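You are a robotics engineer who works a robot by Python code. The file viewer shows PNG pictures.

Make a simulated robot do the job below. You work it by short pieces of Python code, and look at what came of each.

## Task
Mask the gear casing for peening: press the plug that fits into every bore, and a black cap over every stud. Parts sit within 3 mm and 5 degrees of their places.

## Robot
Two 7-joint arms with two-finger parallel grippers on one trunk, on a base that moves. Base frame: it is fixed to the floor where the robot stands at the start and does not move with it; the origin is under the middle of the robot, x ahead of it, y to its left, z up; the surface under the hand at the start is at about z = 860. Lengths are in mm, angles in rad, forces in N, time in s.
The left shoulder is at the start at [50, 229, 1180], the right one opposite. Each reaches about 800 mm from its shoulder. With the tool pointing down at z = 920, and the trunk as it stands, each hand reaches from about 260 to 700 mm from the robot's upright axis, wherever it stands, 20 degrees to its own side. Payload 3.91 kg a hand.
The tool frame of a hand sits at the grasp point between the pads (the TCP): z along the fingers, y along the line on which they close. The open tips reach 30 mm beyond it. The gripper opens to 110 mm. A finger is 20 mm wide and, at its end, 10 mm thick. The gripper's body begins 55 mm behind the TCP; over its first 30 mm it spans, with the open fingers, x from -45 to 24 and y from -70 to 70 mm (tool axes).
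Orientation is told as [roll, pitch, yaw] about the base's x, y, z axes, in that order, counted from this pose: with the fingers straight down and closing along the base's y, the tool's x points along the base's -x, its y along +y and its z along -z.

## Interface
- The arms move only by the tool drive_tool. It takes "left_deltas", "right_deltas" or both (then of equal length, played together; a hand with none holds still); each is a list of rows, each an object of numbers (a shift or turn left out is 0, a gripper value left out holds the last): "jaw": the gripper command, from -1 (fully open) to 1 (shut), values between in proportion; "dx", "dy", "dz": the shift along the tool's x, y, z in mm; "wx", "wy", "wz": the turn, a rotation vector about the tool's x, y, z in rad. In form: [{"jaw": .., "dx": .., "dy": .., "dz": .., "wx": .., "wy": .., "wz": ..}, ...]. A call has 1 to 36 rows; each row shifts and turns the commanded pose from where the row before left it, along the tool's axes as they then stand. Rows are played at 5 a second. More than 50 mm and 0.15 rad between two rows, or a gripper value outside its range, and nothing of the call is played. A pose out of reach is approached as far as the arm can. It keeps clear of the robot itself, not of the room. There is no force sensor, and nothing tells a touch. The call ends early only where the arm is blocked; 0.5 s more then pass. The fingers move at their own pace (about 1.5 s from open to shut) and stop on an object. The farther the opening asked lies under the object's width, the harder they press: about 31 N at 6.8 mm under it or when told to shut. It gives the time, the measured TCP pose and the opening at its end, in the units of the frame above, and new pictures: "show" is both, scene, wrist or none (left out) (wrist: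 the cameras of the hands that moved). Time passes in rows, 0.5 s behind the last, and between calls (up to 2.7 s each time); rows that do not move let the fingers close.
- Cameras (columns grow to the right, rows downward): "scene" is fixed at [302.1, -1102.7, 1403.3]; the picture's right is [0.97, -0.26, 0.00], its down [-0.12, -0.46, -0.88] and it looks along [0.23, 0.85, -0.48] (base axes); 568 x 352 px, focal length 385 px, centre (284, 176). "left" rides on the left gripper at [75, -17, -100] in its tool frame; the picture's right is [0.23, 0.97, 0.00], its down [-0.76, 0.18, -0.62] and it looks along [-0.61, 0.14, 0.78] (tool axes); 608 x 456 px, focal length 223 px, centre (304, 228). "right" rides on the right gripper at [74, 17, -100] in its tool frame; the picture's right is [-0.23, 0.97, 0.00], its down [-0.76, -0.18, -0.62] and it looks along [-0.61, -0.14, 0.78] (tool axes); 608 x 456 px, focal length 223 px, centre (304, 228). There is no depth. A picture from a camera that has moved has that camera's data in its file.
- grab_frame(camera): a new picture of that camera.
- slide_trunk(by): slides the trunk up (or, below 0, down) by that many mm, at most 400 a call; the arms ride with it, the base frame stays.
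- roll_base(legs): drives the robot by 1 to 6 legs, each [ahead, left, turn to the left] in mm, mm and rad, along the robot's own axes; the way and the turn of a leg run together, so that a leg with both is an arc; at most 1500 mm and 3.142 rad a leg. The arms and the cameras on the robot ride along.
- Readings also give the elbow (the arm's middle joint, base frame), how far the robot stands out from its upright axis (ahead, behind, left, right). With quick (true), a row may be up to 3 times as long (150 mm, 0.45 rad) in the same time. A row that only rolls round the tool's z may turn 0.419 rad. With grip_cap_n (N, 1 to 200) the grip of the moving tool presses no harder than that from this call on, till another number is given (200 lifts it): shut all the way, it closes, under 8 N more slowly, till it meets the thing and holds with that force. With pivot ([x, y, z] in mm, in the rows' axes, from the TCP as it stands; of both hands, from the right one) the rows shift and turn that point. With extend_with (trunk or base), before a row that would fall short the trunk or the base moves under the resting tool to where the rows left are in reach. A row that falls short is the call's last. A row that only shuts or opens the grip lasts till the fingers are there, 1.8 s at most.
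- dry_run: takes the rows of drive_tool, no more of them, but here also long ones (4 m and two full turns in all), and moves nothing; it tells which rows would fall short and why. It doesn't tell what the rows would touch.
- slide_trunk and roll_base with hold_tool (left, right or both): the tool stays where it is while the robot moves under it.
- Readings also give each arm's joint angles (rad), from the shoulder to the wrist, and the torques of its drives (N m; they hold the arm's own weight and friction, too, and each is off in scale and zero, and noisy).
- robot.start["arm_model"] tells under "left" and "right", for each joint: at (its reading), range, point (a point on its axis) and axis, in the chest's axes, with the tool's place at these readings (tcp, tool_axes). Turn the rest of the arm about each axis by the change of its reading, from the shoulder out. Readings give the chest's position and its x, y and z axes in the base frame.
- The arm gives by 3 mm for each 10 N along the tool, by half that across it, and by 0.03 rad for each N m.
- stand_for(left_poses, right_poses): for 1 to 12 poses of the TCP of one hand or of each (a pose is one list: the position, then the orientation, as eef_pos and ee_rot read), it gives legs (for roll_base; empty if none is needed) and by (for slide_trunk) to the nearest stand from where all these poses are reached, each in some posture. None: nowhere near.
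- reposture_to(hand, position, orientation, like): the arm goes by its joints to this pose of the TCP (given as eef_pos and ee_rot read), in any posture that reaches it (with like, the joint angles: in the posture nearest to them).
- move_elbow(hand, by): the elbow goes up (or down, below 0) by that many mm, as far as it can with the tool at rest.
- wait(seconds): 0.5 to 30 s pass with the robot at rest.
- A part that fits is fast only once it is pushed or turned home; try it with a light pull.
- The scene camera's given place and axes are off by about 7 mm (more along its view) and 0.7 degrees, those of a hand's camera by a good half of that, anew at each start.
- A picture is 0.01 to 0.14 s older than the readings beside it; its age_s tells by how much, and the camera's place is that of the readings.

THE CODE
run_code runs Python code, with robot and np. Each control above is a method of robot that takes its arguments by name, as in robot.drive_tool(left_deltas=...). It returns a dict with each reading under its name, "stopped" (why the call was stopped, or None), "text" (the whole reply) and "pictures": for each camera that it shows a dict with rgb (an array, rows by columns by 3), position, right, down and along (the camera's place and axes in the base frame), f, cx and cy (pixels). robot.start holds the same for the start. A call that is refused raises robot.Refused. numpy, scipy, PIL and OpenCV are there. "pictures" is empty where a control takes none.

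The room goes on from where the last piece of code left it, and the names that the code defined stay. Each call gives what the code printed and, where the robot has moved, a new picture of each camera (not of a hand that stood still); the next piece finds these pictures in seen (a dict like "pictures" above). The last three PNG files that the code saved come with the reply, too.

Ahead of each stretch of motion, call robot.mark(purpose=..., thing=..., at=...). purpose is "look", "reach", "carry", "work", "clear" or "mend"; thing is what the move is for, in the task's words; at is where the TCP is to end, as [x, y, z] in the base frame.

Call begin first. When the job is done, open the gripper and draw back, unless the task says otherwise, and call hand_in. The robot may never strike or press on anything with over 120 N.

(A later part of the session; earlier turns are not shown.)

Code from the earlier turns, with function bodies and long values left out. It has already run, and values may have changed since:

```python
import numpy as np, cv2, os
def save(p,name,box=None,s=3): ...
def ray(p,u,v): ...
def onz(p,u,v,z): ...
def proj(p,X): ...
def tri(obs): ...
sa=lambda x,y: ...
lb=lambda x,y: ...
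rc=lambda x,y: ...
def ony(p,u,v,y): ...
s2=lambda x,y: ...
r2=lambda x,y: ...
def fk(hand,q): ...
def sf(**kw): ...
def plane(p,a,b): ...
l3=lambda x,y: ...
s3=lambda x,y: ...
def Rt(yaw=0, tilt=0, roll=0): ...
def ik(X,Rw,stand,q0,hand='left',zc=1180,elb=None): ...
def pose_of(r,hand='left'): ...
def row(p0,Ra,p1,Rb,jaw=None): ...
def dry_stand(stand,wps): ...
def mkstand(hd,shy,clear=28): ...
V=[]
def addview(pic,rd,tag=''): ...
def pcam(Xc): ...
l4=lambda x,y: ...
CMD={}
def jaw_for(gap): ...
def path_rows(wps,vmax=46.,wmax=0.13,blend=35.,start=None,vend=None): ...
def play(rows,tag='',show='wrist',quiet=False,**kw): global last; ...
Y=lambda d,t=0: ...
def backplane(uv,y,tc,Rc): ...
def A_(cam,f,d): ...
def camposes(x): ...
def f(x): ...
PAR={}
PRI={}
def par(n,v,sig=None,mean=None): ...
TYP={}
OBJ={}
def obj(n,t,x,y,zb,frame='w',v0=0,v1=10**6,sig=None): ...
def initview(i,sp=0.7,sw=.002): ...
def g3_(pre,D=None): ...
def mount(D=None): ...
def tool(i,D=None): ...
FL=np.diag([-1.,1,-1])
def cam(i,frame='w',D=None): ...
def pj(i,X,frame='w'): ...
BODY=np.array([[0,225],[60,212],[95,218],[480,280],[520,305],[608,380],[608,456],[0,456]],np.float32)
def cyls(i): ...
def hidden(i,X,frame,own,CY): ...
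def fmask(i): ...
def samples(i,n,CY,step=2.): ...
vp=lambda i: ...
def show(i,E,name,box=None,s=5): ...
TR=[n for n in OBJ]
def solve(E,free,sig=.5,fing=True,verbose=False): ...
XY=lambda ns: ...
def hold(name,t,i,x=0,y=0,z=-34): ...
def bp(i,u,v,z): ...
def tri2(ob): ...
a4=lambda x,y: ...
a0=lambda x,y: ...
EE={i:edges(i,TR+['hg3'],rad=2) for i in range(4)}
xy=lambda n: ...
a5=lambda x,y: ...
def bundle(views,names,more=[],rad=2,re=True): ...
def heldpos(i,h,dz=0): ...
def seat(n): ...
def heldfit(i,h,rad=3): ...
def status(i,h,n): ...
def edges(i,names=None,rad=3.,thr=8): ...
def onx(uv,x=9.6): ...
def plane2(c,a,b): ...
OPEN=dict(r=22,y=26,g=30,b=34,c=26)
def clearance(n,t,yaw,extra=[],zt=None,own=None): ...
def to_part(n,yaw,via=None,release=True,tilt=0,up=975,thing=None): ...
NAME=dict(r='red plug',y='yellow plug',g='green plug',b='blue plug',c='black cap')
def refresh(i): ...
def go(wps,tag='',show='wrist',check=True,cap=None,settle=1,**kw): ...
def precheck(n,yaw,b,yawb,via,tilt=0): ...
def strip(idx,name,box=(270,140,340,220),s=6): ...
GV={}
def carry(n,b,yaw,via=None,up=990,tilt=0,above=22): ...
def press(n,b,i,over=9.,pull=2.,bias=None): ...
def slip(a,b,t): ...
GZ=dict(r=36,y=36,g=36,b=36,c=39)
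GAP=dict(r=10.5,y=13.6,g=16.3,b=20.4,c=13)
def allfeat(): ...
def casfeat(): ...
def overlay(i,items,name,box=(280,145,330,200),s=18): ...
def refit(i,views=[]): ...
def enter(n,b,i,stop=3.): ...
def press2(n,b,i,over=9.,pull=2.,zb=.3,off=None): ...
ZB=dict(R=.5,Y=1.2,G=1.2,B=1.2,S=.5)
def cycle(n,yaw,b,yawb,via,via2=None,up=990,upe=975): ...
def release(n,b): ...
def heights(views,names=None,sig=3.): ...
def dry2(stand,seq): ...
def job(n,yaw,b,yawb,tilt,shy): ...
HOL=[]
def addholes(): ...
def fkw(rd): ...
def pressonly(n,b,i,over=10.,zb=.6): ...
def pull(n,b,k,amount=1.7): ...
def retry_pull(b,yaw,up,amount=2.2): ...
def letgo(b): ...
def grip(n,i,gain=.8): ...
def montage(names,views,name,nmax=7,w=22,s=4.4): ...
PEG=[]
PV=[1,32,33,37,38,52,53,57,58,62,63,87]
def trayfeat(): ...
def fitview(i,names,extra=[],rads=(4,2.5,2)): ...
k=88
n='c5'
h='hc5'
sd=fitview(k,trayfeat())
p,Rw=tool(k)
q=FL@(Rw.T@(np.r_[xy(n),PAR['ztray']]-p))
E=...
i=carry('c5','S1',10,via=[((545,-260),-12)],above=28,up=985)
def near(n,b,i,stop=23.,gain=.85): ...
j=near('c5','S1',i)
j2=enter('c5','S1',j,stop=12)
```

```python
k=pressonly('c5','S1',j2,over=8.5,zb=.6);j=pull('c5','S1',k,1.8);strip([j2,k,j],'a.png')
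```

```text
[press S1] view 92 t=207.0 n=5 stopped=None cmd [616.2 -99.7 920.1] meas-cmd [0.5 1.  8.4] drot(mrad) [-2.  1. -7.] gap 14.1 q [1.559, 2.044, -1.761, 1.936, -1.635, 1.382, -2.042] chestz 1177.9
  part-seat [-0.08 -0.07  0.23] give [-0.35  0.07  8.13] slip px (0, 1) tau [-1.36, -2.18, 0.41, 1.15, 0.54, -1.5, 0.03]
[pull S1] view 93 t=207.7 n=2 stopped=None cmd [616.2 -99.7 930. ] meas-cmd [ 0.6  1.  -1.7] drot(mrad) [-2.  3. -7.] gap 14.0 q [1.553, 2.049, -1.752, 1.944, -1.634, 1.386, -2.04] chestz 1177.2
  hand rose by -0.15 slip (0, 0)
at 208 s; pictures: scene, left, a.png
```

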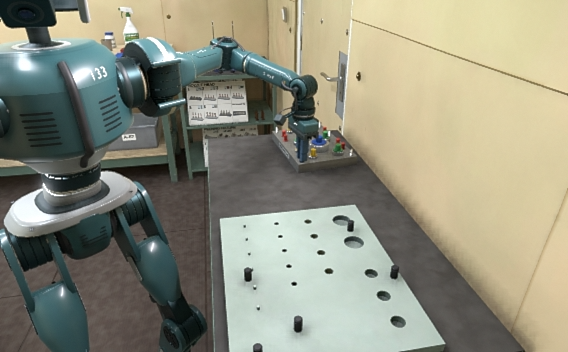

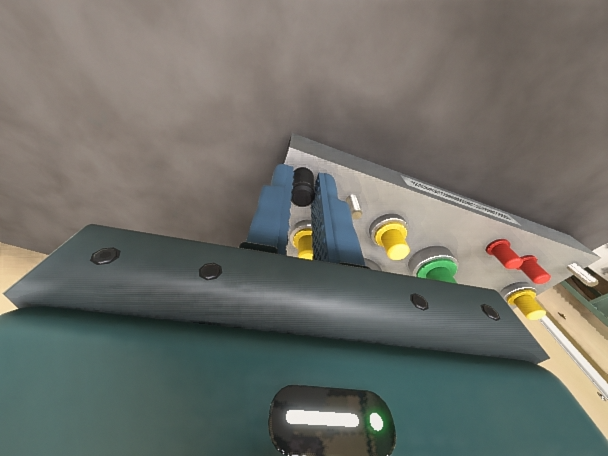

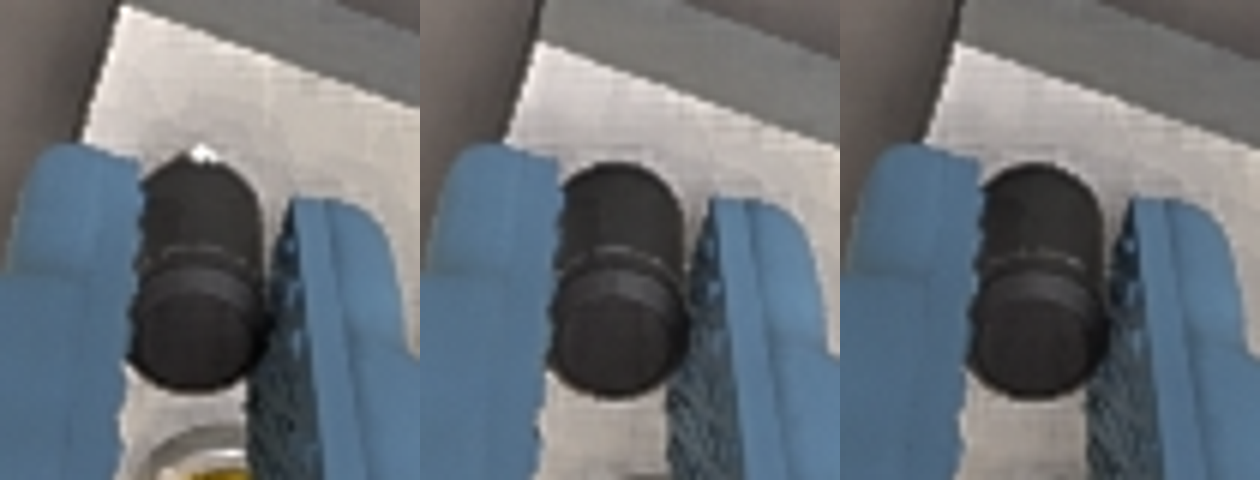

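```python
ZB['S']=.8
def release(n,b):
    t=n[0];robot.mark(purpose='clear',thing=NAME[t],at=CMD['p'].round(1).tolist());a=len(V)-1
    k=play([dict(jaw=jaw_for(OPEN[t]))],'release '+b,quiet=True)
    OBJ['h'+n]['v1']=a;par('p'+b+'_z',seat(b)[2]+ZB[b[0]]);obj('p'+b,t,*xy(b),'p'+b+'_z',v0=k)
    if b[0]=='S':OBJ[b]['v1']=a
    fs=[c for c in casfeat() if c not in('p'+b,b)];fitview(a,fs);fitview(k,fs);sp=tool(k)[0]-tool(a)[0];print('[release',b,'] view',k,'hand sprang by',sp.round(2));return sp[2]
sp=release('c5','S1');save(V[-1],'c.png',(220,110,400,260),7)
print([(yw,clearance('S2','c',yw,zt=9)) for yw in(10,20,30,45)],[(yw,clearance('S3','c',yw,zt=9)) for yw in(20,30,45)])
assert sp>.9
def capcycle(n,yaw,b,yawb,via,via2=None,tilt=0,up=985):
    i=to_part(n,yaw,via=via,up=982,tilt=tilt);k=grip(n,i);assert abs(V[k]['gap']-GAP['c'])<1.3,'gap'
    i=carry(n,b,yawb,via=via2 or via,above=28,up=up,tilt=tilt);assert max(map(abs,V[i]['slip']))<=1,'slip'
    refit(i);overlay(i,[(seat(b),4,(0,255,255)),(heldpos(i,'h'+n),7.4,(255,0,255))],'b.png')
    j=near(n,b,i,gain=.75);assert np.hypot(*(seat(b)-heldpos(j,'h'+n))[:2])<1.5,'off'
    k=pressonly(n,b,j,over=8.5,zb=.6);assert heldpos(k,'h'+n)[2]-seat(b)[2]<2,'not down'
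    m=pull(n,b,k,1.9);strip([j,k,m],'a.png');print('  OK' if V[m]['ok'] else '  CHECK')
capcycle('c3',-40,'S2',30,[((540,-300),-10)])
```

```text
[release S1 ] view 94 hand sprang by [-1.42 -0.54  1.82]
[(10, (np.float64(4.9), 'pY2')), (20, (np.float64(6.1), 'pY2')), (30, (np.float64(7.7), 'pS1')), (45, (np.float64(8.1), 'pY1'))] [(20, (np.float64(16.5), 'pY3')), (30, (np.float64(13.6), 'pY3')), (45, (np.float64(11.3), 'pY3'))]
[hover c3] view 95 t=211.8 n=17 stopped=None cmd [ 374.8 -543.7  947.4] meas-cmd [-0.4  1.2  1.8] drot(mrad) [1. 8. 5.] gap 23.5 q [1.501, 0.588, -1.613, 1.676, -1.63, 1.494, -1.714] chestz 1183.2
  part moved [-0.04 -0.02] n 41 correction [ -0.21  -0.79 -32.47]
[grip c3] view 96 t=213.7 n=5 stopped=None cmd [ 374.7 -544.3  914.9] meas-cmd [-1.4  0.5  2. ] drot(mrad) [ 0.  8. -5.] gap 13.8 q [1.449, 0.572, -1.641, 1.651, -1.677, 1.442, -1.726] chestz 1183.1
  held [0.29, -0.14, -40.33] expected [  0.45   1.43 -40.33] n 14 tray edges 209 tool-target [-1.2  -0.81  0.84]
[hover S2] view 97 t=217.6 n=17 stopped=None cmd [618.9 -61.1 957.3] meas-cmd [ 0.  -0.2 -0. ] drot(mrad) [-7.  5. -5.] gap 13.8 q [1.573, 2.147, -1.674, 1.927, -1.6, 1.475, -1.808] chestz 1178.5
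  slip px (0, 0) edges 129 med 0.09 view corr [-0.47 -0.6   0.77] [ 1.62  0.28 -0.51] to go [  0.83   1.69 -28.41]
  med 0.08 {'pR1': np.float64(0.6), 'pS1': np.float64(1.1)}
[near S2] view 98 t=218.3 n=2 stopped=None cmd [619.5 -59.9 952. ] meas-cmd [-0.6  0.1 -0.1] drot(mrad) [-7.  5. -5.] gap 13.8 q [1.569, 2.149, -1.689, 1.922, -1.604, 1.459, -1.815] chestz 1178.5
  to go [  0.48  -0.1  -23.32] slip (0, 0)
[press S2] view 99 t=219.8 n=6 stopped=None cmd [619.9 -60.  920.7] meas-cmd [-1.1 -0.5  9.4] drot(mrad) [-5.  1. -5.] gap 13.8 q [1.593, 2.133, -1.785, 1.902, -1.641, 1.389, -1.812] chestz 1181.6
  part-seat [-0.37 -0.31  0.85] give [-0.52 -0.32  8.75] slip px (0, 0) tau [-2.41, -1.14, 0.61, 1.13, 0.01, -0.97, 0.06]
[pull S2] view 100 t=220.5 n=2 stopped=None cmd [619.9 -60.  931.4] meas-cmd [-1.  -0.5 -1.3] drot(mrad) [-7.  5. -5.] gap 13.8 q [1.588, 2.138, -1.775, 1.913, -1.637, 1.395, -1.81] chestz 1180.8
  hand rose by -0.05 slip (0, 0)
  OK
at 221 s; pictures: scene, left, c.png, b.png, a.png
```

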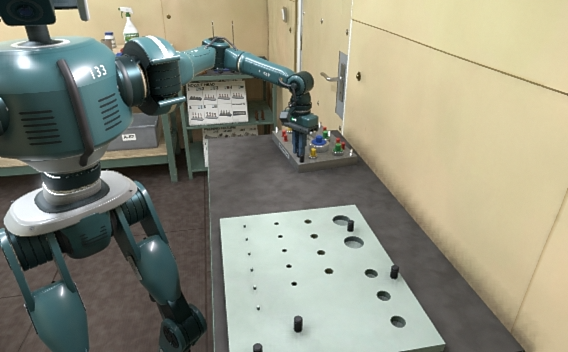

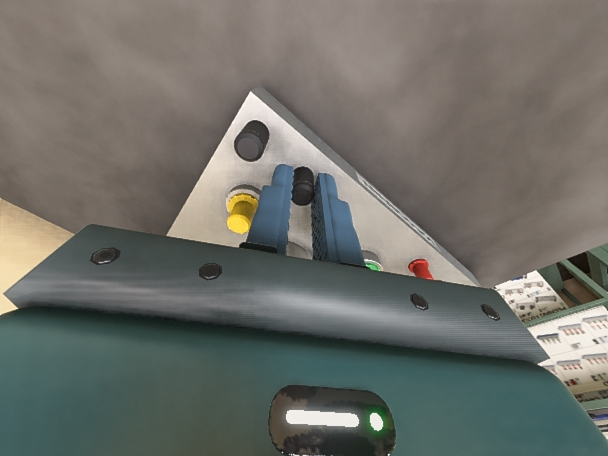

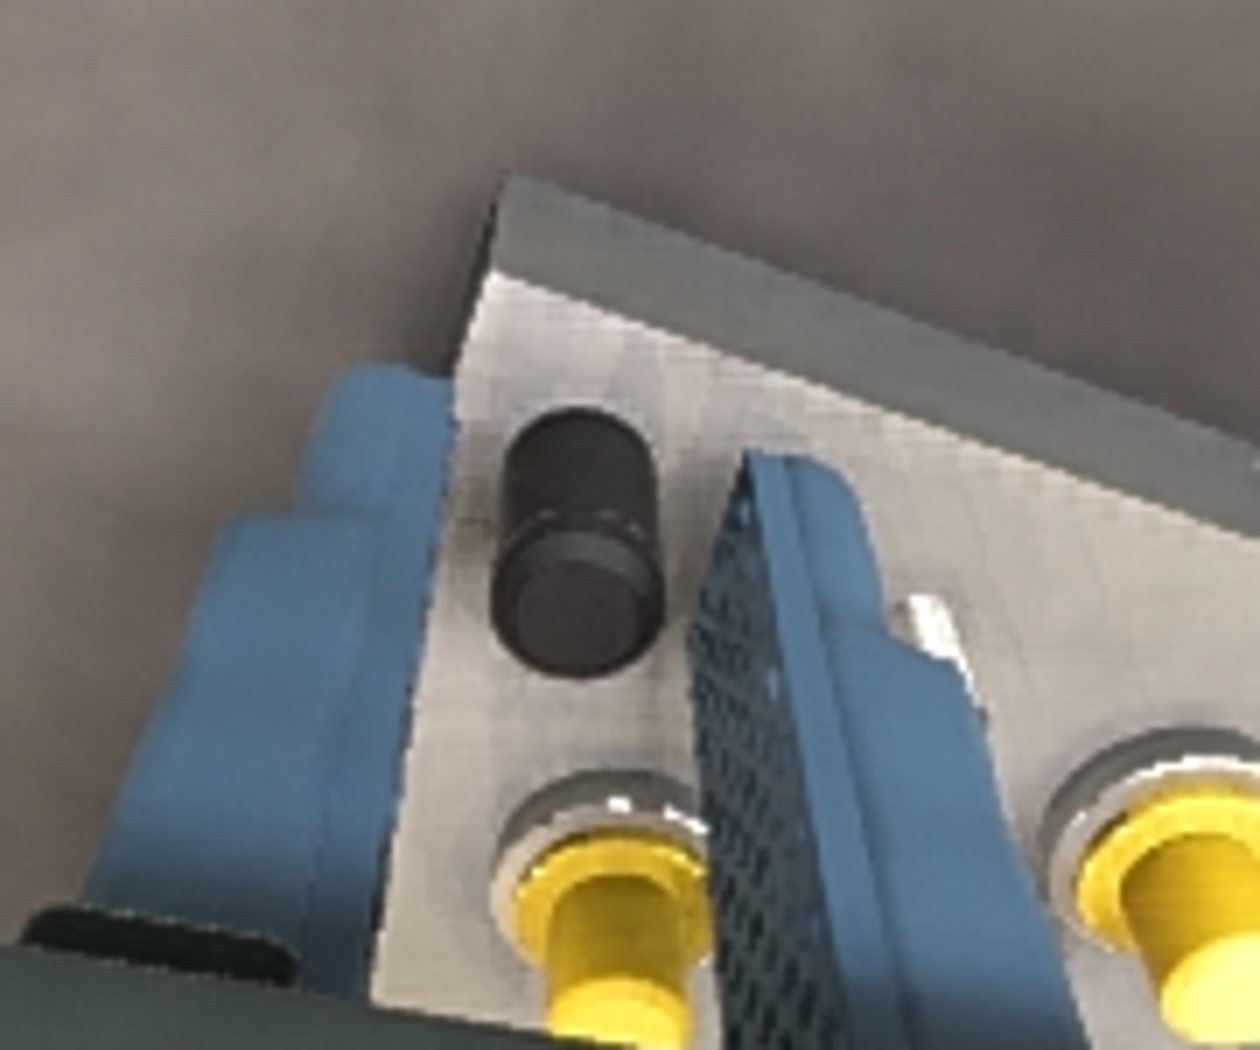

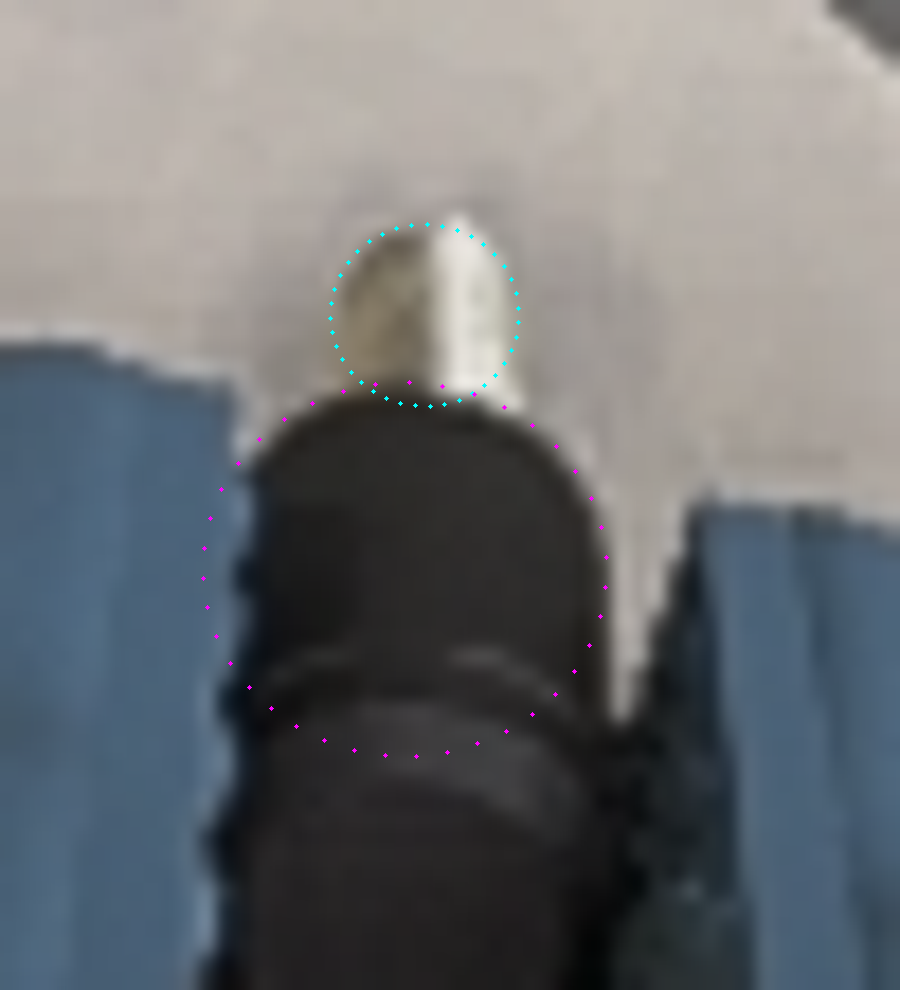

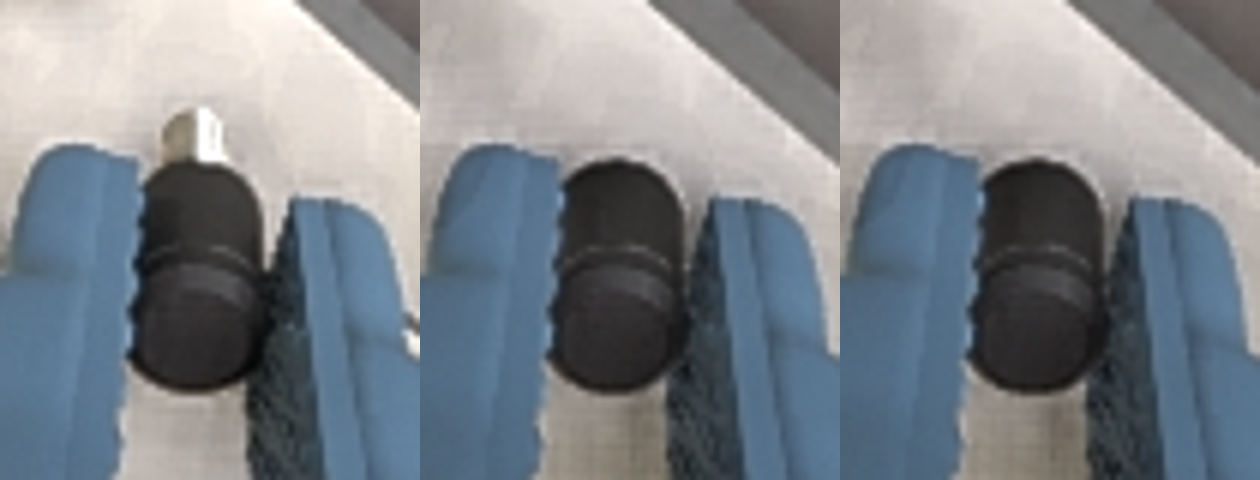

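```python
sp=release('c3','S2');assert sp>.9
capcycle('c6',-20,'S3',28,[((635,-260),3)],via2=[((645,-130),5)],up=990)
```

```text
[release S2 ] view 101 hand sprang by [-0.04  0.14  2.42]
[hover c6] view 102 t=224.1 n=14 stopped=None cmd [ 628.1 -445.2  947.4] meas-cmd [-1.2  1.1  1.2] drot(mrad) [ 2.  2. -3.] gap 24.1 q [1.494, 1.005, -1.59, 1.363, -1.592, 1.484, -2.101] chestz 1180.5
  part moved [0.2  0.03] n 41 correction [  1.33   0.72 -31.88]
[grip c6] view 103 t=225.7 n=5 stopped=None cmd [ 629.2 -444.6  915.5] meas-cmd [-0.9 -0.9  0.3] drot(mrad) [ 2.  2. -3.] gap 13.9 q [1.433, 0.991, -1.6, 1.339, -1.609, 1.412, -2.108] chestz 1180.5
  held [0.75, -0.12, -38.62] expected [  0.44   0.78 -38.62] n 15 tray edges 281 tool-target [-0.64 -0.56 -0.88]
[hover S3] view 104 t=229.7 n=19 stopped=None cmd [601.7 156.8 955.6] meas-cmd [ 1.7 -0.5 -1.4] drot(mrad) [-5.  5. -6.] gap 13.8 q [1.63, 2.477, -1.656, 1.573, -1.613, 1.527, -2.525] chestz 1175.6
  slip px (0, 0) edges 584 med 0.2 view corr [-0.32  0.91  0.76] [ 2.28 -0.18  0.21] to go [ -1.29  -0.   -27.6 ]
  med 0.16 {'pG1': np.float64(1.3), 'pR1': np.float64(0.7), 'pR2': np.float64(0.6), 'pB2': np.float64(1.4), 'pR4': np.float64(0.2)}
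[near S3] view 105 t=230.5 n=2 stopped=None cmd [600.6 156.7 951.4] meas-cmd [1.  0.2 0.1] drot(mrad) [-4.  3. -6.] gap 13.8 q [1.634, 2.482, -1.667, 1.578, -1.616, 1.517, -2.525] chestz 1175.6
  to go [  0.3   -0.04 -23.26] slip (0, 0)
[press S3] view 106 t=232.0 n=6 stopped=None cmd [600.9 156.7 920.2] meas-cmd [ 1.6 -1.   7.5] drot(mrad) [-1. -5. -7.] gap 13.8 q [1.658, 2.477, -1.742, 1.566, -1.639, 1.452, -2.525] chestz 1176.2
  part-seat [ 0.28 -0.31 -0.53] give [-0.02 -0.41  7.37] slip px (1, 0) tau [-3.35, -0.21, -0.71, 2.03, 0.74, 0.51, 0.07]
[pull S3] view 107 t=232.9 n=2 stopped=None cmd [600.9 156.7 929.5] meas-cmd [ 1.6 -0.9 -1.8] drot(mrad) [-3. -1. -5.] gap 13.8 q [1.655, 2.482, -1.726, 1.576, -1.637, 1.468, -2.524] chestz 1171.2
  hand rose by 0.09 slip (0, 0)
  OK
at 233 s; pictures: scene, left, b.png, a.png
```

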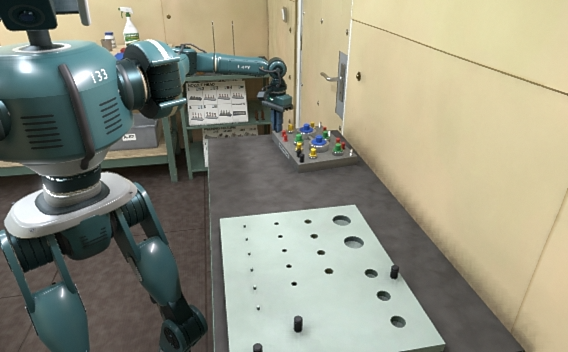

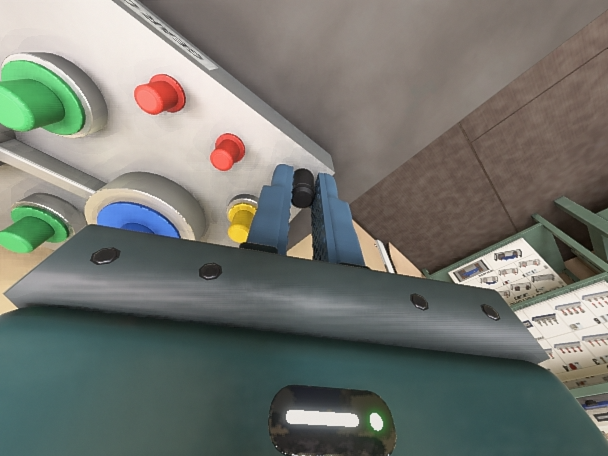

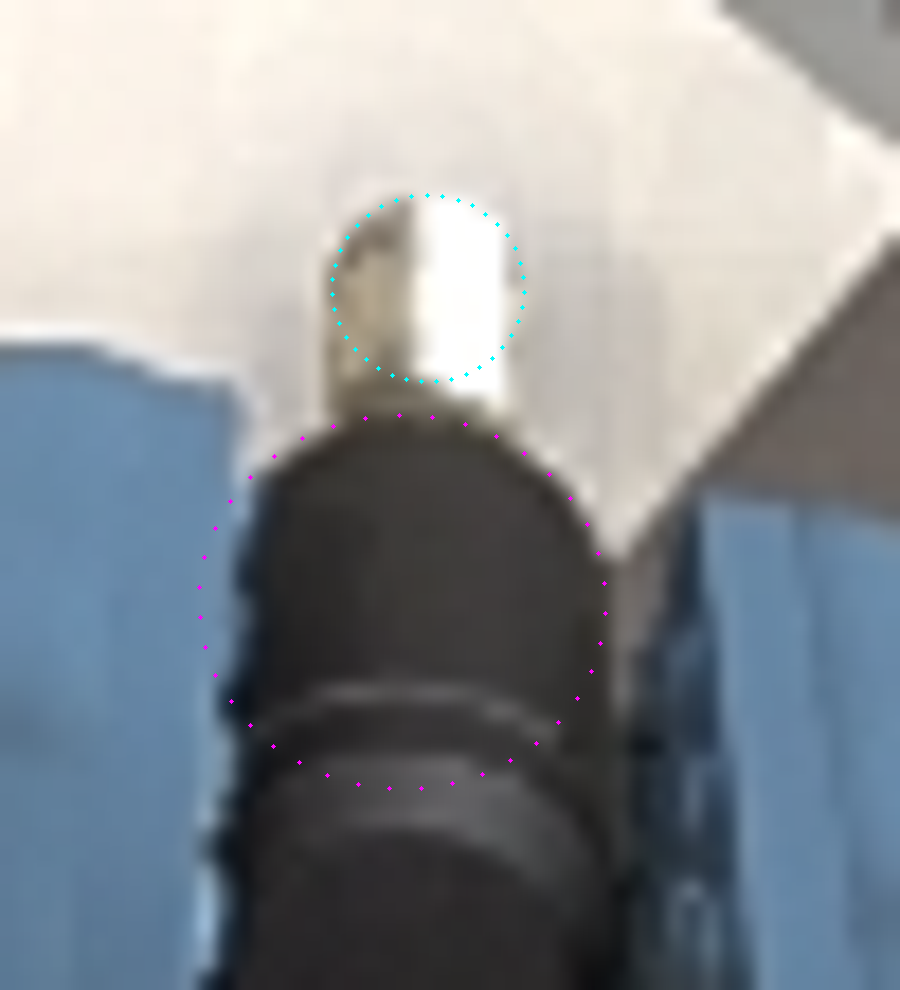

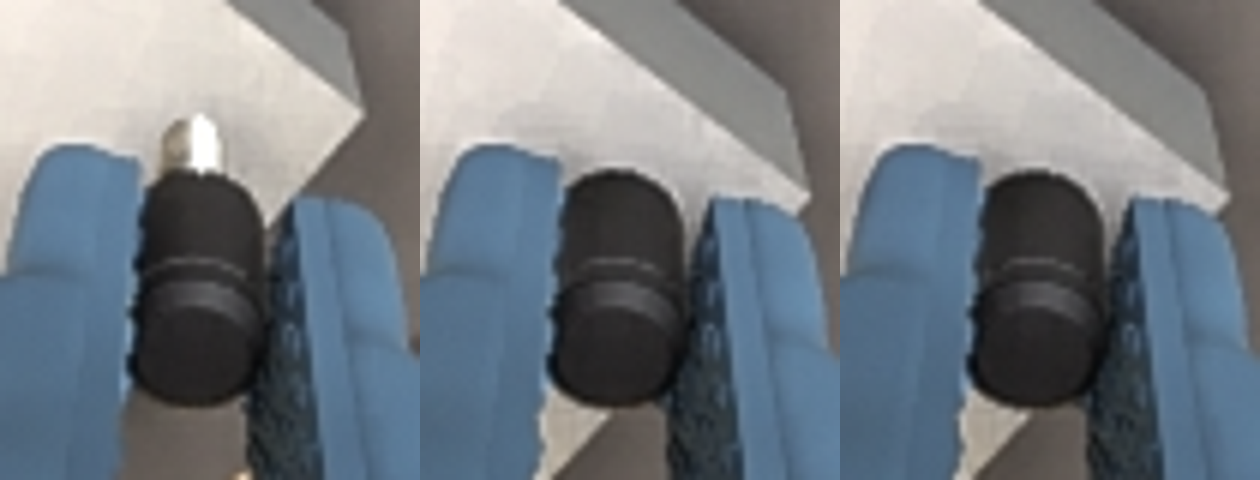

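```python
sp=release('c6','S3');assert sp>.9
def hidden(i,X,frame,own,CY):
    p,Rw=tool(i);Xw=X if frame=='w' else p+(X@FL)@Rw.T;Xt=((Xw-p)@Rw)@FL.T
    hid=np.zeros(len(X),bool)
    for n,fr,cx,cy,r,z0,z1 in CY:
        o=cam(i,fr)[0];Q=Xw if fr=='w' else Xt;d=Q-o
        m=-0.15 if n==own else 1.2
        ta=(z1+m-o[2])/d[:,2];tb=np.minimum((z0-m-o[2])/d[:,2],1)
        ts=np.clip(((cx-o[0])*d[:,0]+(cy-o[1])*d[:,1])/(d[:,0]**2+d[:,1]**2),ta,np.maximum(tb,ta))
        hid|=(tb>ta)&(np.hypot(o[0]+ts*d[:,0]-cx,o[1]+ts*d[:,1]-cy)<r+m)
    return hid
def fmask(i):
    v=V[i]
    if 'mask' not in v:
        m=np.zeros((456,608),np.uint8);cv2.fillPoly(m,[BODY.astype(np.int32)],1);g=v['gap']/2+.6
        for s_ in(-1,1):
            for th,za,zb in((10,-60,30),(15,-60,5)):
                B=np.array([[x,s_*y,z] for x in(-10,10) for y in(g,g+th) for z in(za,zb)],float)
                cv2.fillConvexPoly(m,cv2.convexHull((pj(i,B@FL.T,'t')-.5).round().astype(np.int32)),1)
        v['mask']=cv2.dilate(m,np.ones((5,5),np.uint8))
    return v['mask']
hv=lambda h:np.array([PAR[h+'_'+a] for a in'xyz'])
def heldpos(i,h,dz=0):
    p,Rw=tool(i);return p+Rw@FL.T@(hv(h)+[0,0,dz])
def to_part(n,yaw,via=None,tilt=0,up=975):
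    t=n[0];Rw=Y(yaw,tilt);tgt=np.r_[xy(n),PAR['ztray']+GZ[t]-30]-Rw[:,2]*30;j=jaw_for(OPEN[t])
    robot.mark(purpose='reach',thing=NAME[t],at=tgt.round(1).tolist())
    p=CMD['p'];hov=tgt+[0,0,30]
    w=[(np.r_[p[:2],max(up,p[2])+10],None,None)]+[(np.r_[v_,up+12],Y(y_,tilt),j) for v_,y_ in(via or [])]+[(np.r_[hov[:2],up],Rw,j),(hov,None,j)]
    i=go(w,'hover '+n,blend=[22]+[150]*len(via or [])+[30])
    fitview(i,trayfeat());return i
def carry(n,b,yaw,via=None,up=990,tilt=0,above=22):
    t=n[0];h='h'+n;Rw=Y(yaw,tilt);GV[n]=len(V)-1
    tgt=seat(b)-Rw@FL.T@hv(h)
    robot.mark(purpose='carry',thing=NAME[t],at=tgt.round(1).tolist())
    p=CMD['p'];hov=tgt+[0,0,above]
    w=[(np.r_[p[:2],up],None)]+[(np.r_[v_,up+8],Y(y_,tilt)) for v_,y_ in(via or [])]+[(np.r_[hov[:2],max(up,hov[2]+15)],Rw),(hov,None)]
    i=go(w,'hover '+b,blend=[38]+[150]*len(via or [])+[22])
    sd=fitview(i,casfeat());sl=slip(GV[n],i,t)
    print('  slip px',sl,'edges',len(EE[i]),'med',np.median([abs(e['r']) for e in EE[i]]).round(2),'view corr',g3_(f'v{i}t'),g3_(f'v{i}w')*1000,'to go',(seat(b)-heldpos(i,h)).round(2))
    V[i]['slip']=sl;return i
def givedir():
    a=CMD['R'][:,2];u=np.array([0,0,1.])+a*a[2];return u/u[2]
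def pressonly(n,b,i,over=10.,zb=.6):
    t=n[0];h='h'+n;d=seat(b)+[0,0,zb]-heldpos(i,h);p0=CMD['p'].copy();off=tool(i)[0]-p0
    assert np.hypot(*d[:2])<5
    robot.mark(purpose='work',thing=NAME[t],at=(tool(i)[0]+d).round(1).tolist())
    W=[p0+[d[0],d[1],-2]];L_=-d[2]-2;m=int(np.ceil(L_/7.2))
    W+=[p0+[d[0],d[1],-2-L_*(k+1)/m] for k in range(m)]+[p0+d-givedir()*z for z in(over*.55,over)]
    rows=[];pp=p0
    for w in W:rows.append(row(pp,CMD['R'],w,CMD['R']));pp=w
    k=play(rows,'press '+b);fitview(k,casfeat())
    print('  part-seat',(heldpos(k,h)-seat(b)).round(2),'give',(tool(k)[0]-CMD['p']-off).round(2),'slip px',slip(GV[n],k,t));V[k]['off']=off
    return k
def pull(n,b,k,amount=1.7):
    give=(tool(k)[0]-CMD['p']-V[k]['off'])[2];u=CMD['R'].T@givedir()
    j=play([dict(dx=float(u[0]*a),dy=float(u[1]*a),dz=float(u[2]*a)) for a in(give*.7,give*.3+amount)],'pull '+b);fitview(j,casfeat())
    rise=(tool(j)[0]-tool(k)[0])[2];print('  hand rose by',round(rise,2),'slip',slip(k,j,n[0]));V[j]['ok']=rise<.5
    return j
def clear3(b,yaw,tilt,gap):
    Rw=Y(yaw,tilt);p=seat(b)+[0,0,9]-Rw[:,2]*30;g=gap/2
    Q=np.array([[x,s_*(g+y*(10 if z>4 else 15)),z] for s_ in(-1,1) for x in np.linspace(-10,10,9) for y in np.linspace(0,1,5) for z in np.arange(30,-20,-2)])@Rw.T+p
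    best=min((np.hypot(np.maximum(np.hypot(Q[:,0]-cx,Q[:,1]-cy)-r,-9),np.maximum(Q[:,2]-z1-1.5,0)).min().round(1),m) for m,fr,cx,cy,r,z0,z1 in cyls(len(V)+1) if fr=='w' and m!=b)
    B=np.array([[x,y,z] for x in(-45,24) for y in(-70,70) for z in(-55,-85)])@Rw.T+p
    return float(best[0]),best[1],round(float((835+.064*(B[:,1]+7)-B[:,0]).min()))
for b in('S4','S5','S6'):print(b,[(yw,)+clear3(b,yw,13,21) for yw in(-10,0,10,20,30)])
cur=(23.2,-202.3,-1.032)
for j_ in[('c4',-50,'S4',-3,14),('c2',-65,'S5',12,12),('c1',-72,'S6',22,12)]:print(j_,dry2(cur,job(*j_,-130)))
```

```text
[release S3 ] view 108 hand sprang by [-0.31 -0.26  1.16]
S4 [(-10, 12.9, 'G2', 14), (0, 10.6, 'G2', 17), (10, 7.3, 'G2', 6), (20, 4.6, 'G2', -5), (30, 2.7, 'G2', -13)]
S5 [(-10, 4.6, 'pR3', 37), (0, 6.1, 'pR3', 40), (10, 7.3, 'pR3', 28), (20, 7.6, 'pR3', 18), (30, 6.2, 'pR3', 9)]
S6 [(-10, 9.9, 'Y4', 46), (0, 13.2, 'Y4', 49), (10, 15.8, 'Y4', 37), (20, 17.7, 'Y4', 27), (30, 18.3, 'Y4', 18)]
('c4', -50, 'S4', -3, 14) ok
('c2', -65, 'S5', 12, 12) ok
('c1', -72, 'S6', 22, 12) ok
at 233 s; pictures: scene, left
```

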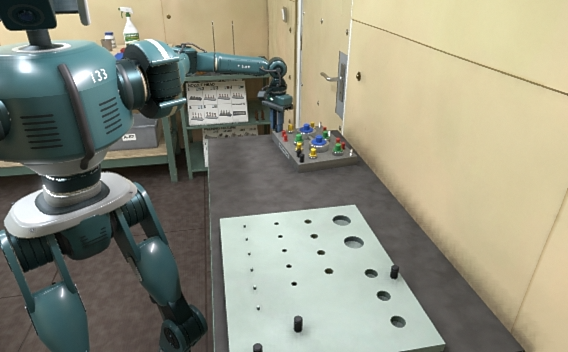

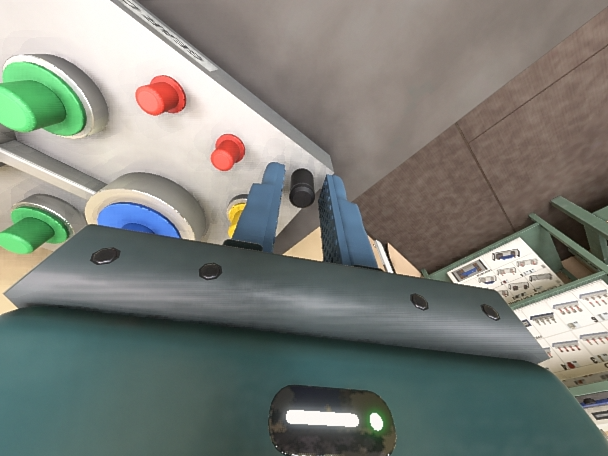

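```python
FL=Y(0,14)
i=to_part('c4',-50,via=[((650,-200),-8)],up=982,tilt=14);k=grip('c4',i);print(V[k]['gap'])
show(k,EE[k],'c.png');assert abs(V[k]['gap']-GAP['c'])<1.3
i=carry('c4','S4',-3,via=[((700,-330),-22)],above=28,up=980,tilt=14)
refit(i);print(seat('S4')-heldpos(i,'hc4'));overlay(i,[(seat('S4'),4,(0,255,255)),(heldpos(i,'hc4'),7.4,(255,0,255)),(heldpos(i,'hc4',23.5),7.3,(255,0,255))],'b.png',(275,140,335,215),13);show(i,EE[i],'a.png')
```

```text
[hover c4] view 109 t=238.1 n=22 stopped=None cmd [ 645.  -601.7  946.5] meas-cmd [-1.7  0.3  2.5] drot(mrad) [ 0.  5. -5.] gap 23.8 q [1.471, 0.565, -1.543, 0.82, -1.712, 1.272, -2.712] chestz 1182.5
  part moved [-0.14  0.07] n 48 correction [  1.86  -0.1  -31.71]
[grip c4] view 110 t=239.8 n=5 stopped=None cmd [ 646.5 -601.8  914.8] meas-cmd [ 1.1 -0.7  1. ] drot(mrad) [ 0.  5. -5.] gap 13.8 q [1.417, 0.534, -1.546, 0.759, -1.716, 1.213, -2.738] chestz 1182.5
  held [6.41, -0.13, -38.11] expected [  6.06   0.45 -38.11] n 20 tray edges 197 tool-target [ 0.48 -1.19 -0.5 ]
13.8
[hover S4] view 111 t=243.4 n=17 stopped=None cmd [777.1 -88.7 955.1] meas-cmd [-0.  -0.1 -1.7] drot(mrad) [-1.  6. -2.] gap 13.7 q [1.504, 1.801, -1.658, 1.407, -1.665, 1.225, -2.527] chestz 1179.6
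  slip px (1, 0) edges 548 med 0.27 view corr [ 0.62 -0.45 -0.35] [-2.12  2.06  1.54] to go [ -0.54   0.28 -25.98]
  med 0.21 {'pG2': np.float64(1.3), 'pG3': np.float64(1.1), 'pB1': np.float64(1.2), 'pR5': np.float64(0.6), 'pR4': np.float64(0.4), 'pR3': np.float64(0.4)}
[ -0.7    0.19 -25.71]
at 243 s; pictures: scene, left, c.png, b.png, a.png
```

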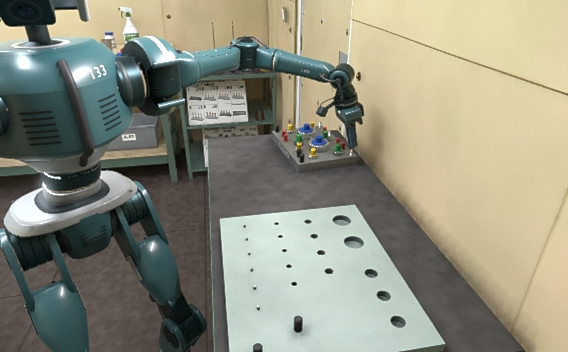

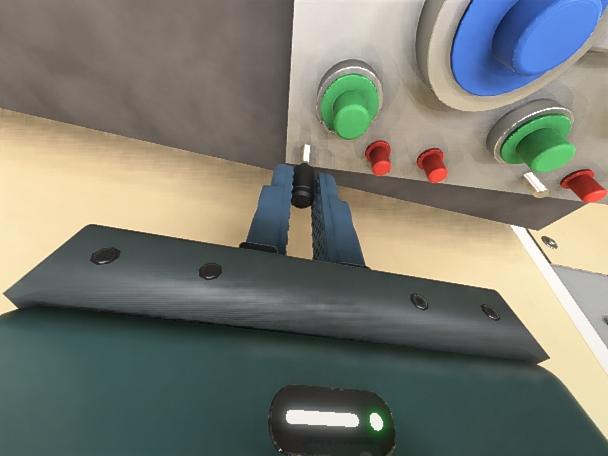

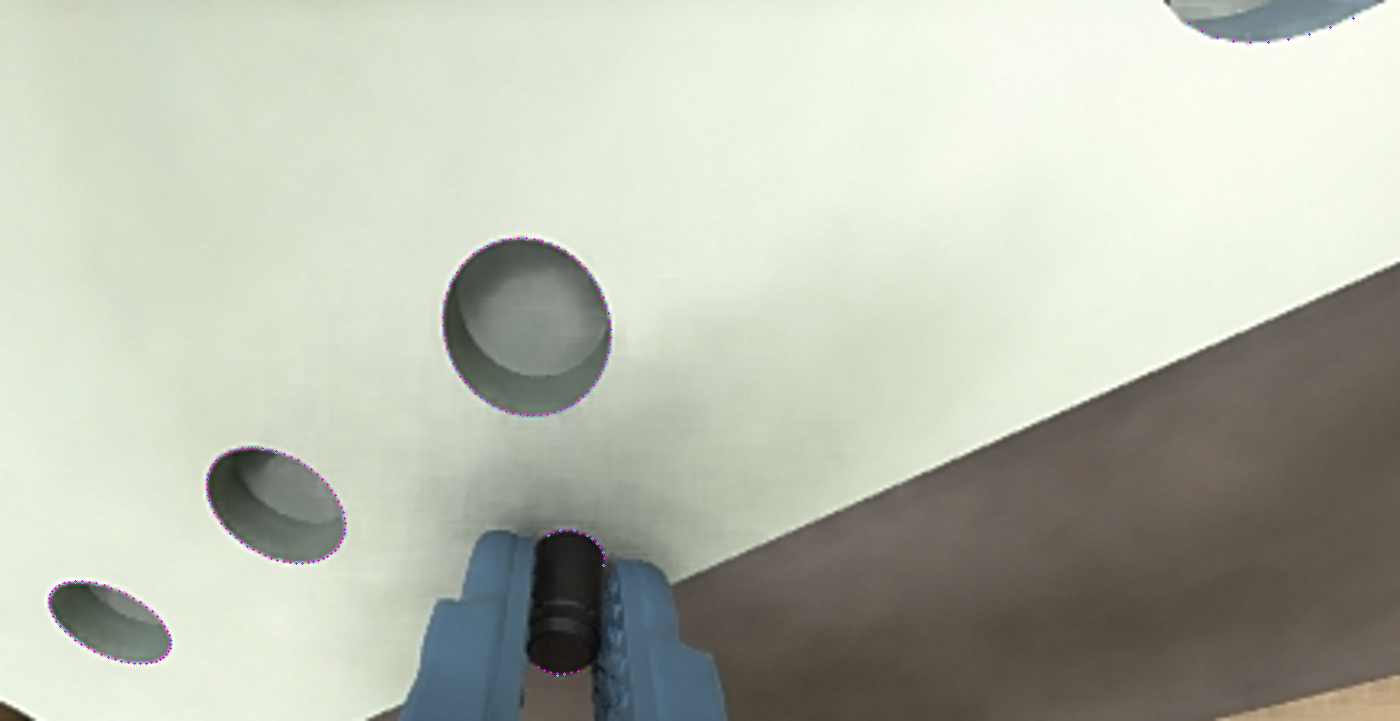

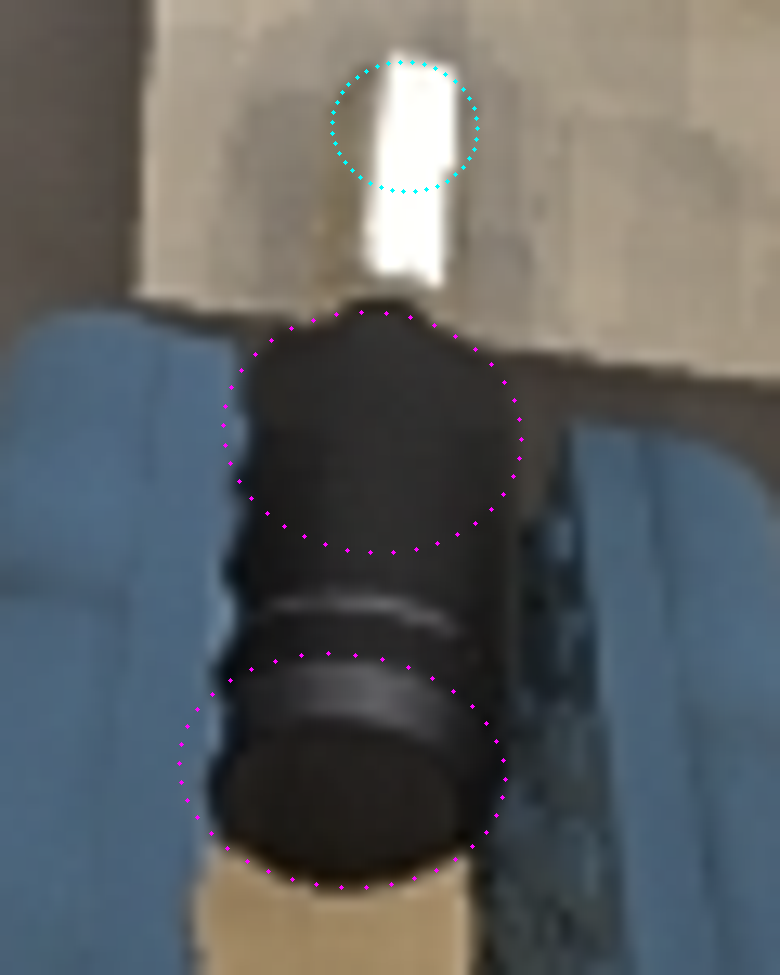

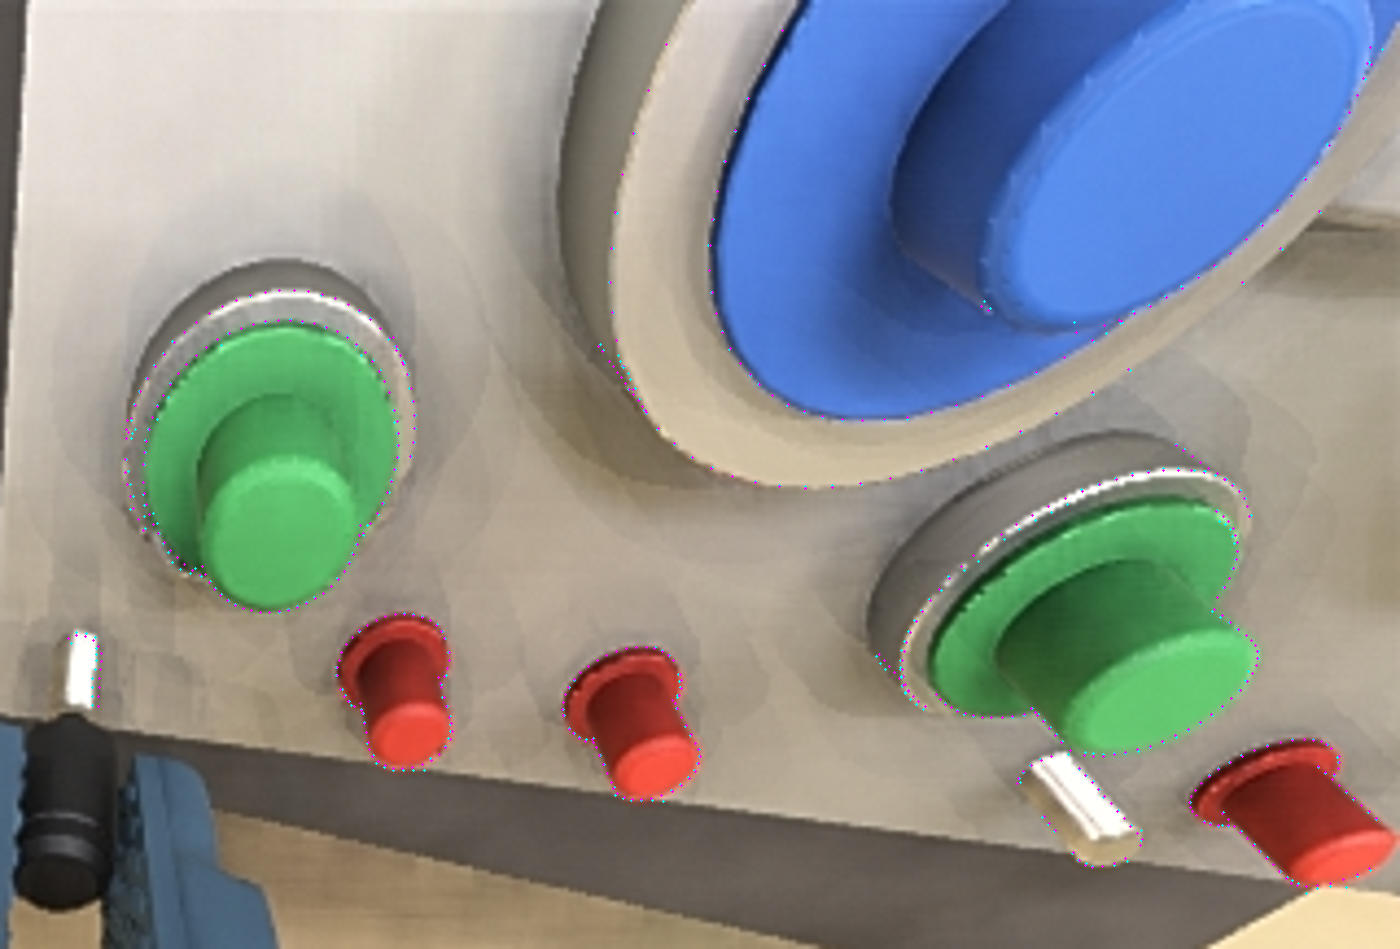

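```python
j=near('c4','S4',i,stop=22.3,gain=.6);assert np.hypot(*(seat('S4')-heldpos(j,'hc4'))[:2])<1.3
k=pressonly('c4','S4',j,over=8.5,zb=.6);strip([i,j,k],'a.png');assert heldpos(k,'hc4')[2]-seat('S4')[2]<2
m=pull('c4','S4',k,2.0);strip([j,k,m],'a.png')
```

```text
[near S4] view 112 t=244.1 n=2 stopped=None cmd [776.7 -88.6 951.7] meas-cmd [-0.4 -0.7  1. ] drot(mrad) [-2.  6. -2.] gap 13.7 q [1.499, 1.801, -1.663, 1.412, -1.665, 1.216, -2.522] chestz 1179.6
  to go [  0.73   0.94 -23.45] slip (1, 0)
[press S4] view 113 t=245.7 n=6 stopped=None cmd [778.5 -87.7 920.4] meas-cmd [-2.7 -1.3  7.2] drot(mrad) [-3. -1.  1.] gap 13.7 q [1.463, 1.782, -1.719, 1.391, -1.644, 1.124, -2.512] chestz 1179.6
  part-seat [-0.25 -0.36  0.1 ] give [-1.51 -0.27  7.96] slip px (0, 0)
[pull S4] view 114 t=246.4 n=2 stopped=None cmd [777.3 -87.7 930.3] meas-cmd [-1.4 -1.3 -2.6] drot(mrad) [-3.  6.  1.] gap 13.7 q [1.461, 1.787, -1.709, 1.4, -1.646, 1.134, -2.513] chestz 1178.5
  hand rose by 0.02 slip (0, 0)
at 246 s; pictures: scene, left, a.png
```

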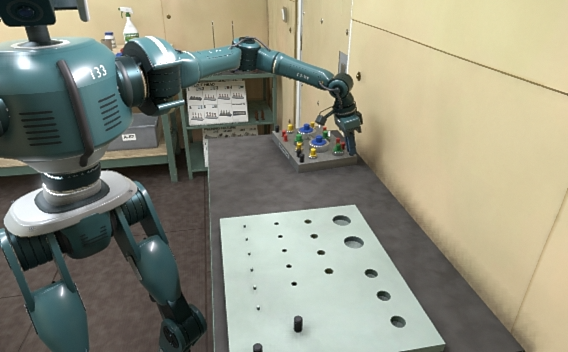

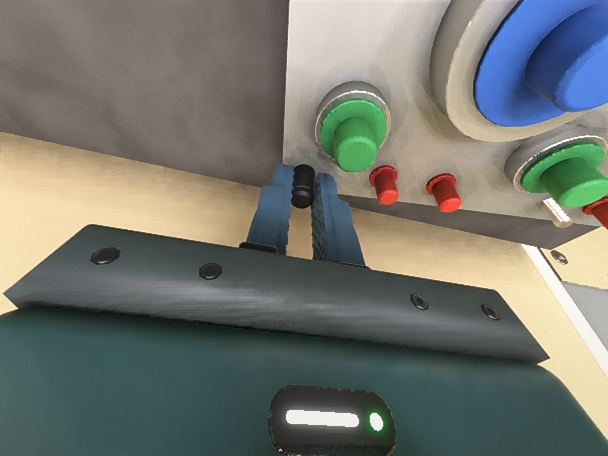

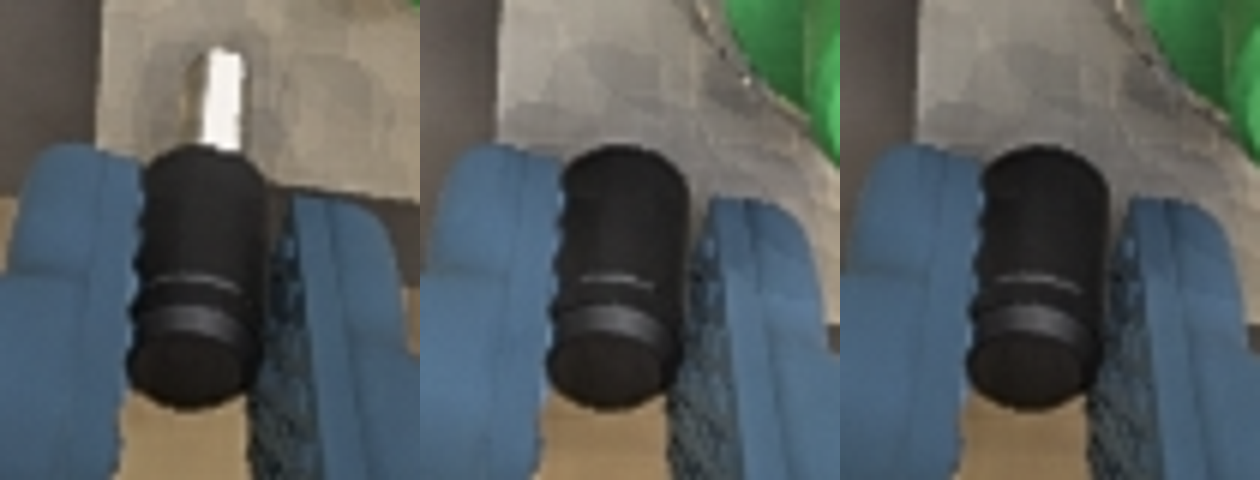

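```python
sp=release('c4','S4');assert sp>.9
print(dry2(cur,job('c2',-62,'S5',12,14,-130)),dry2(cur,job('c1',-70,'S6',22,14,-130)))
def capcycle(n,yaw,b,yawb,via,via2=None,tilt=0,up=985):
    i=to_part(n,yaw,via=via,up=982,tilt=tilt);k=grip(n,i);assert abs(V[k]['gap']-GAP['c'])<1.3,'gap'
    i=carry(n,b,yawb,via=via2 or via,above=29,up=up,tilt=tilt);assert max(map(abs,V[i]['slip']))<=1,'slip'
    refit(i);overlay(i,[(seat(b),4,(0,255,255)),(heldpos(i,'h'+n),7.4,(255,0,255)),(heldpos(i,'h'+n,23.5),7.3,(255,0,255))],'b.png',(275,140,335,215),11)
    j=near(n,b,i,gain=.7);assert np.hypot(*(seat(b)-heldpos(j,'h'+n))[:2])<1.5,'off'
    k=pressonly(n,b,j,over=8.5,zb=.6);assert heldpos(k,'h'+n)[2]-seat(b)[2]<2,'not down'
    m=pull(n,b,k,2.0);strip([j,k,m],'a.png');print('  OK' if V[m]['ok'] else '  CHECK')
capcycle('c2',-62,'S5',12,[((630,-380),-30)],via2=[((650,-300),-22)],tilt=14,up=990)
```

```text
[release S4 ] view 115 hand sprang by [ 0.61 -0.43  1.75]
ok ok
[hover c2] view 116 t=251.7 n=20 stopped=None cmd [ 431.5 -673.4  946.5] meas-cmd [-1.1  0.3  0.4] drot(mrad) [-6.  7. -3.] gap 24.0 q [1.475, 0.344, -1.573, 1.157, -1.808, 1.323, -2.353] chestz 1184.2
  part moved [0.03 0.12] n 51 correction [  2.59   0.35 -31.94]
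[grip c2] view 117 t=253.3 n=5 stopped=None cmd [ 433.6 -673.2  914.5] meas-cmd [-2.9  1.2  3.1] drot(mrad) [-3.  6. -3.] gap 14.1 q [1.426, 0.339, -1.592, 1.133, -1.834, 1.269, -2.358] chestz 1184.2
  held [8.52, -0.15, -39.7] expected [  8.25  -0.14 -39.7 ] n 21 tray edges 249 tool-target [-0.29  1.03  1.09]
[hover S5] view 118 t=258.4 n=24 stopped=None cmd [763.   74.3 957.7] meas-cmd [ 1.6  0.4 -0.9] drot(mrad) [-5.  6. -1.] gap 14.1 q [1.587, 2.046, -1.698, 1.283, -1.658, 1.25, -2.644] chestz 1176.5
  slip px (0, 0) edges 674 med 0.25 view corr [-1.04 -0.06 -0.6 ] [ 1.43 -0.49 -1.1 ] to go [  0.22   0.29 -26.96]
  med 0.17 {'pG3': np.float64(1.4), 'pY3': np.float64(1.3), 'pB2': np.float64(1.9), 'pR5': np.float64(0.6), 'pR4': np.float64(0.6), 'pR3': np.float64(0.5), 'pY4': np.float64(1.3), 'pS4': np.float64(0.4)}
[near S5] view 119 t=259.0 n=2 stopped=None cmd [763.2  74.6 953.6] meas-cmd [ 0.7 -1.6 -1.5] drot(mrad) [-3.  7. -1.] gap 14.1 q [1.588, 2.042, -1.712, 1.276, -1.653, 1.237, -2.644] chestz 1176.5
  to go [ -0.41   0.36 -22.9 ] slip (0, 0)
[press S5] view 120 t=260.7 n=6 stopped=None cmd [763.8  75.1 922.8] meas-cmd [-0.3 -1.   6.1] drot(mrad) [-3. -2. -0.] gap 14.1 q [1.593, 2.028, -1.799, 1.26, -1.632, 1.154, -2.639] chestz 1177.7
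  part-seat [0.19 0.11 0.08] give [-1.11 -0.1   7.92] slip px (0, 0)
[pull S5] view 121 t=261.4 n=2 stopped=None cmd [762.6  74.9 932.7] meas-cmd [ 1.1 -0.8 -3.7] drot(mrad) [-4.  5. -5.] gap 14.1 q [1.62, 2.039, -1.796, 1.269, -1.651, 1.176, -2.639] chestz 1177.7
  hand rose by 0.06 slip (0, 0)
  OK
at 261 s; pictures: scene, left, b.png, a.png
```

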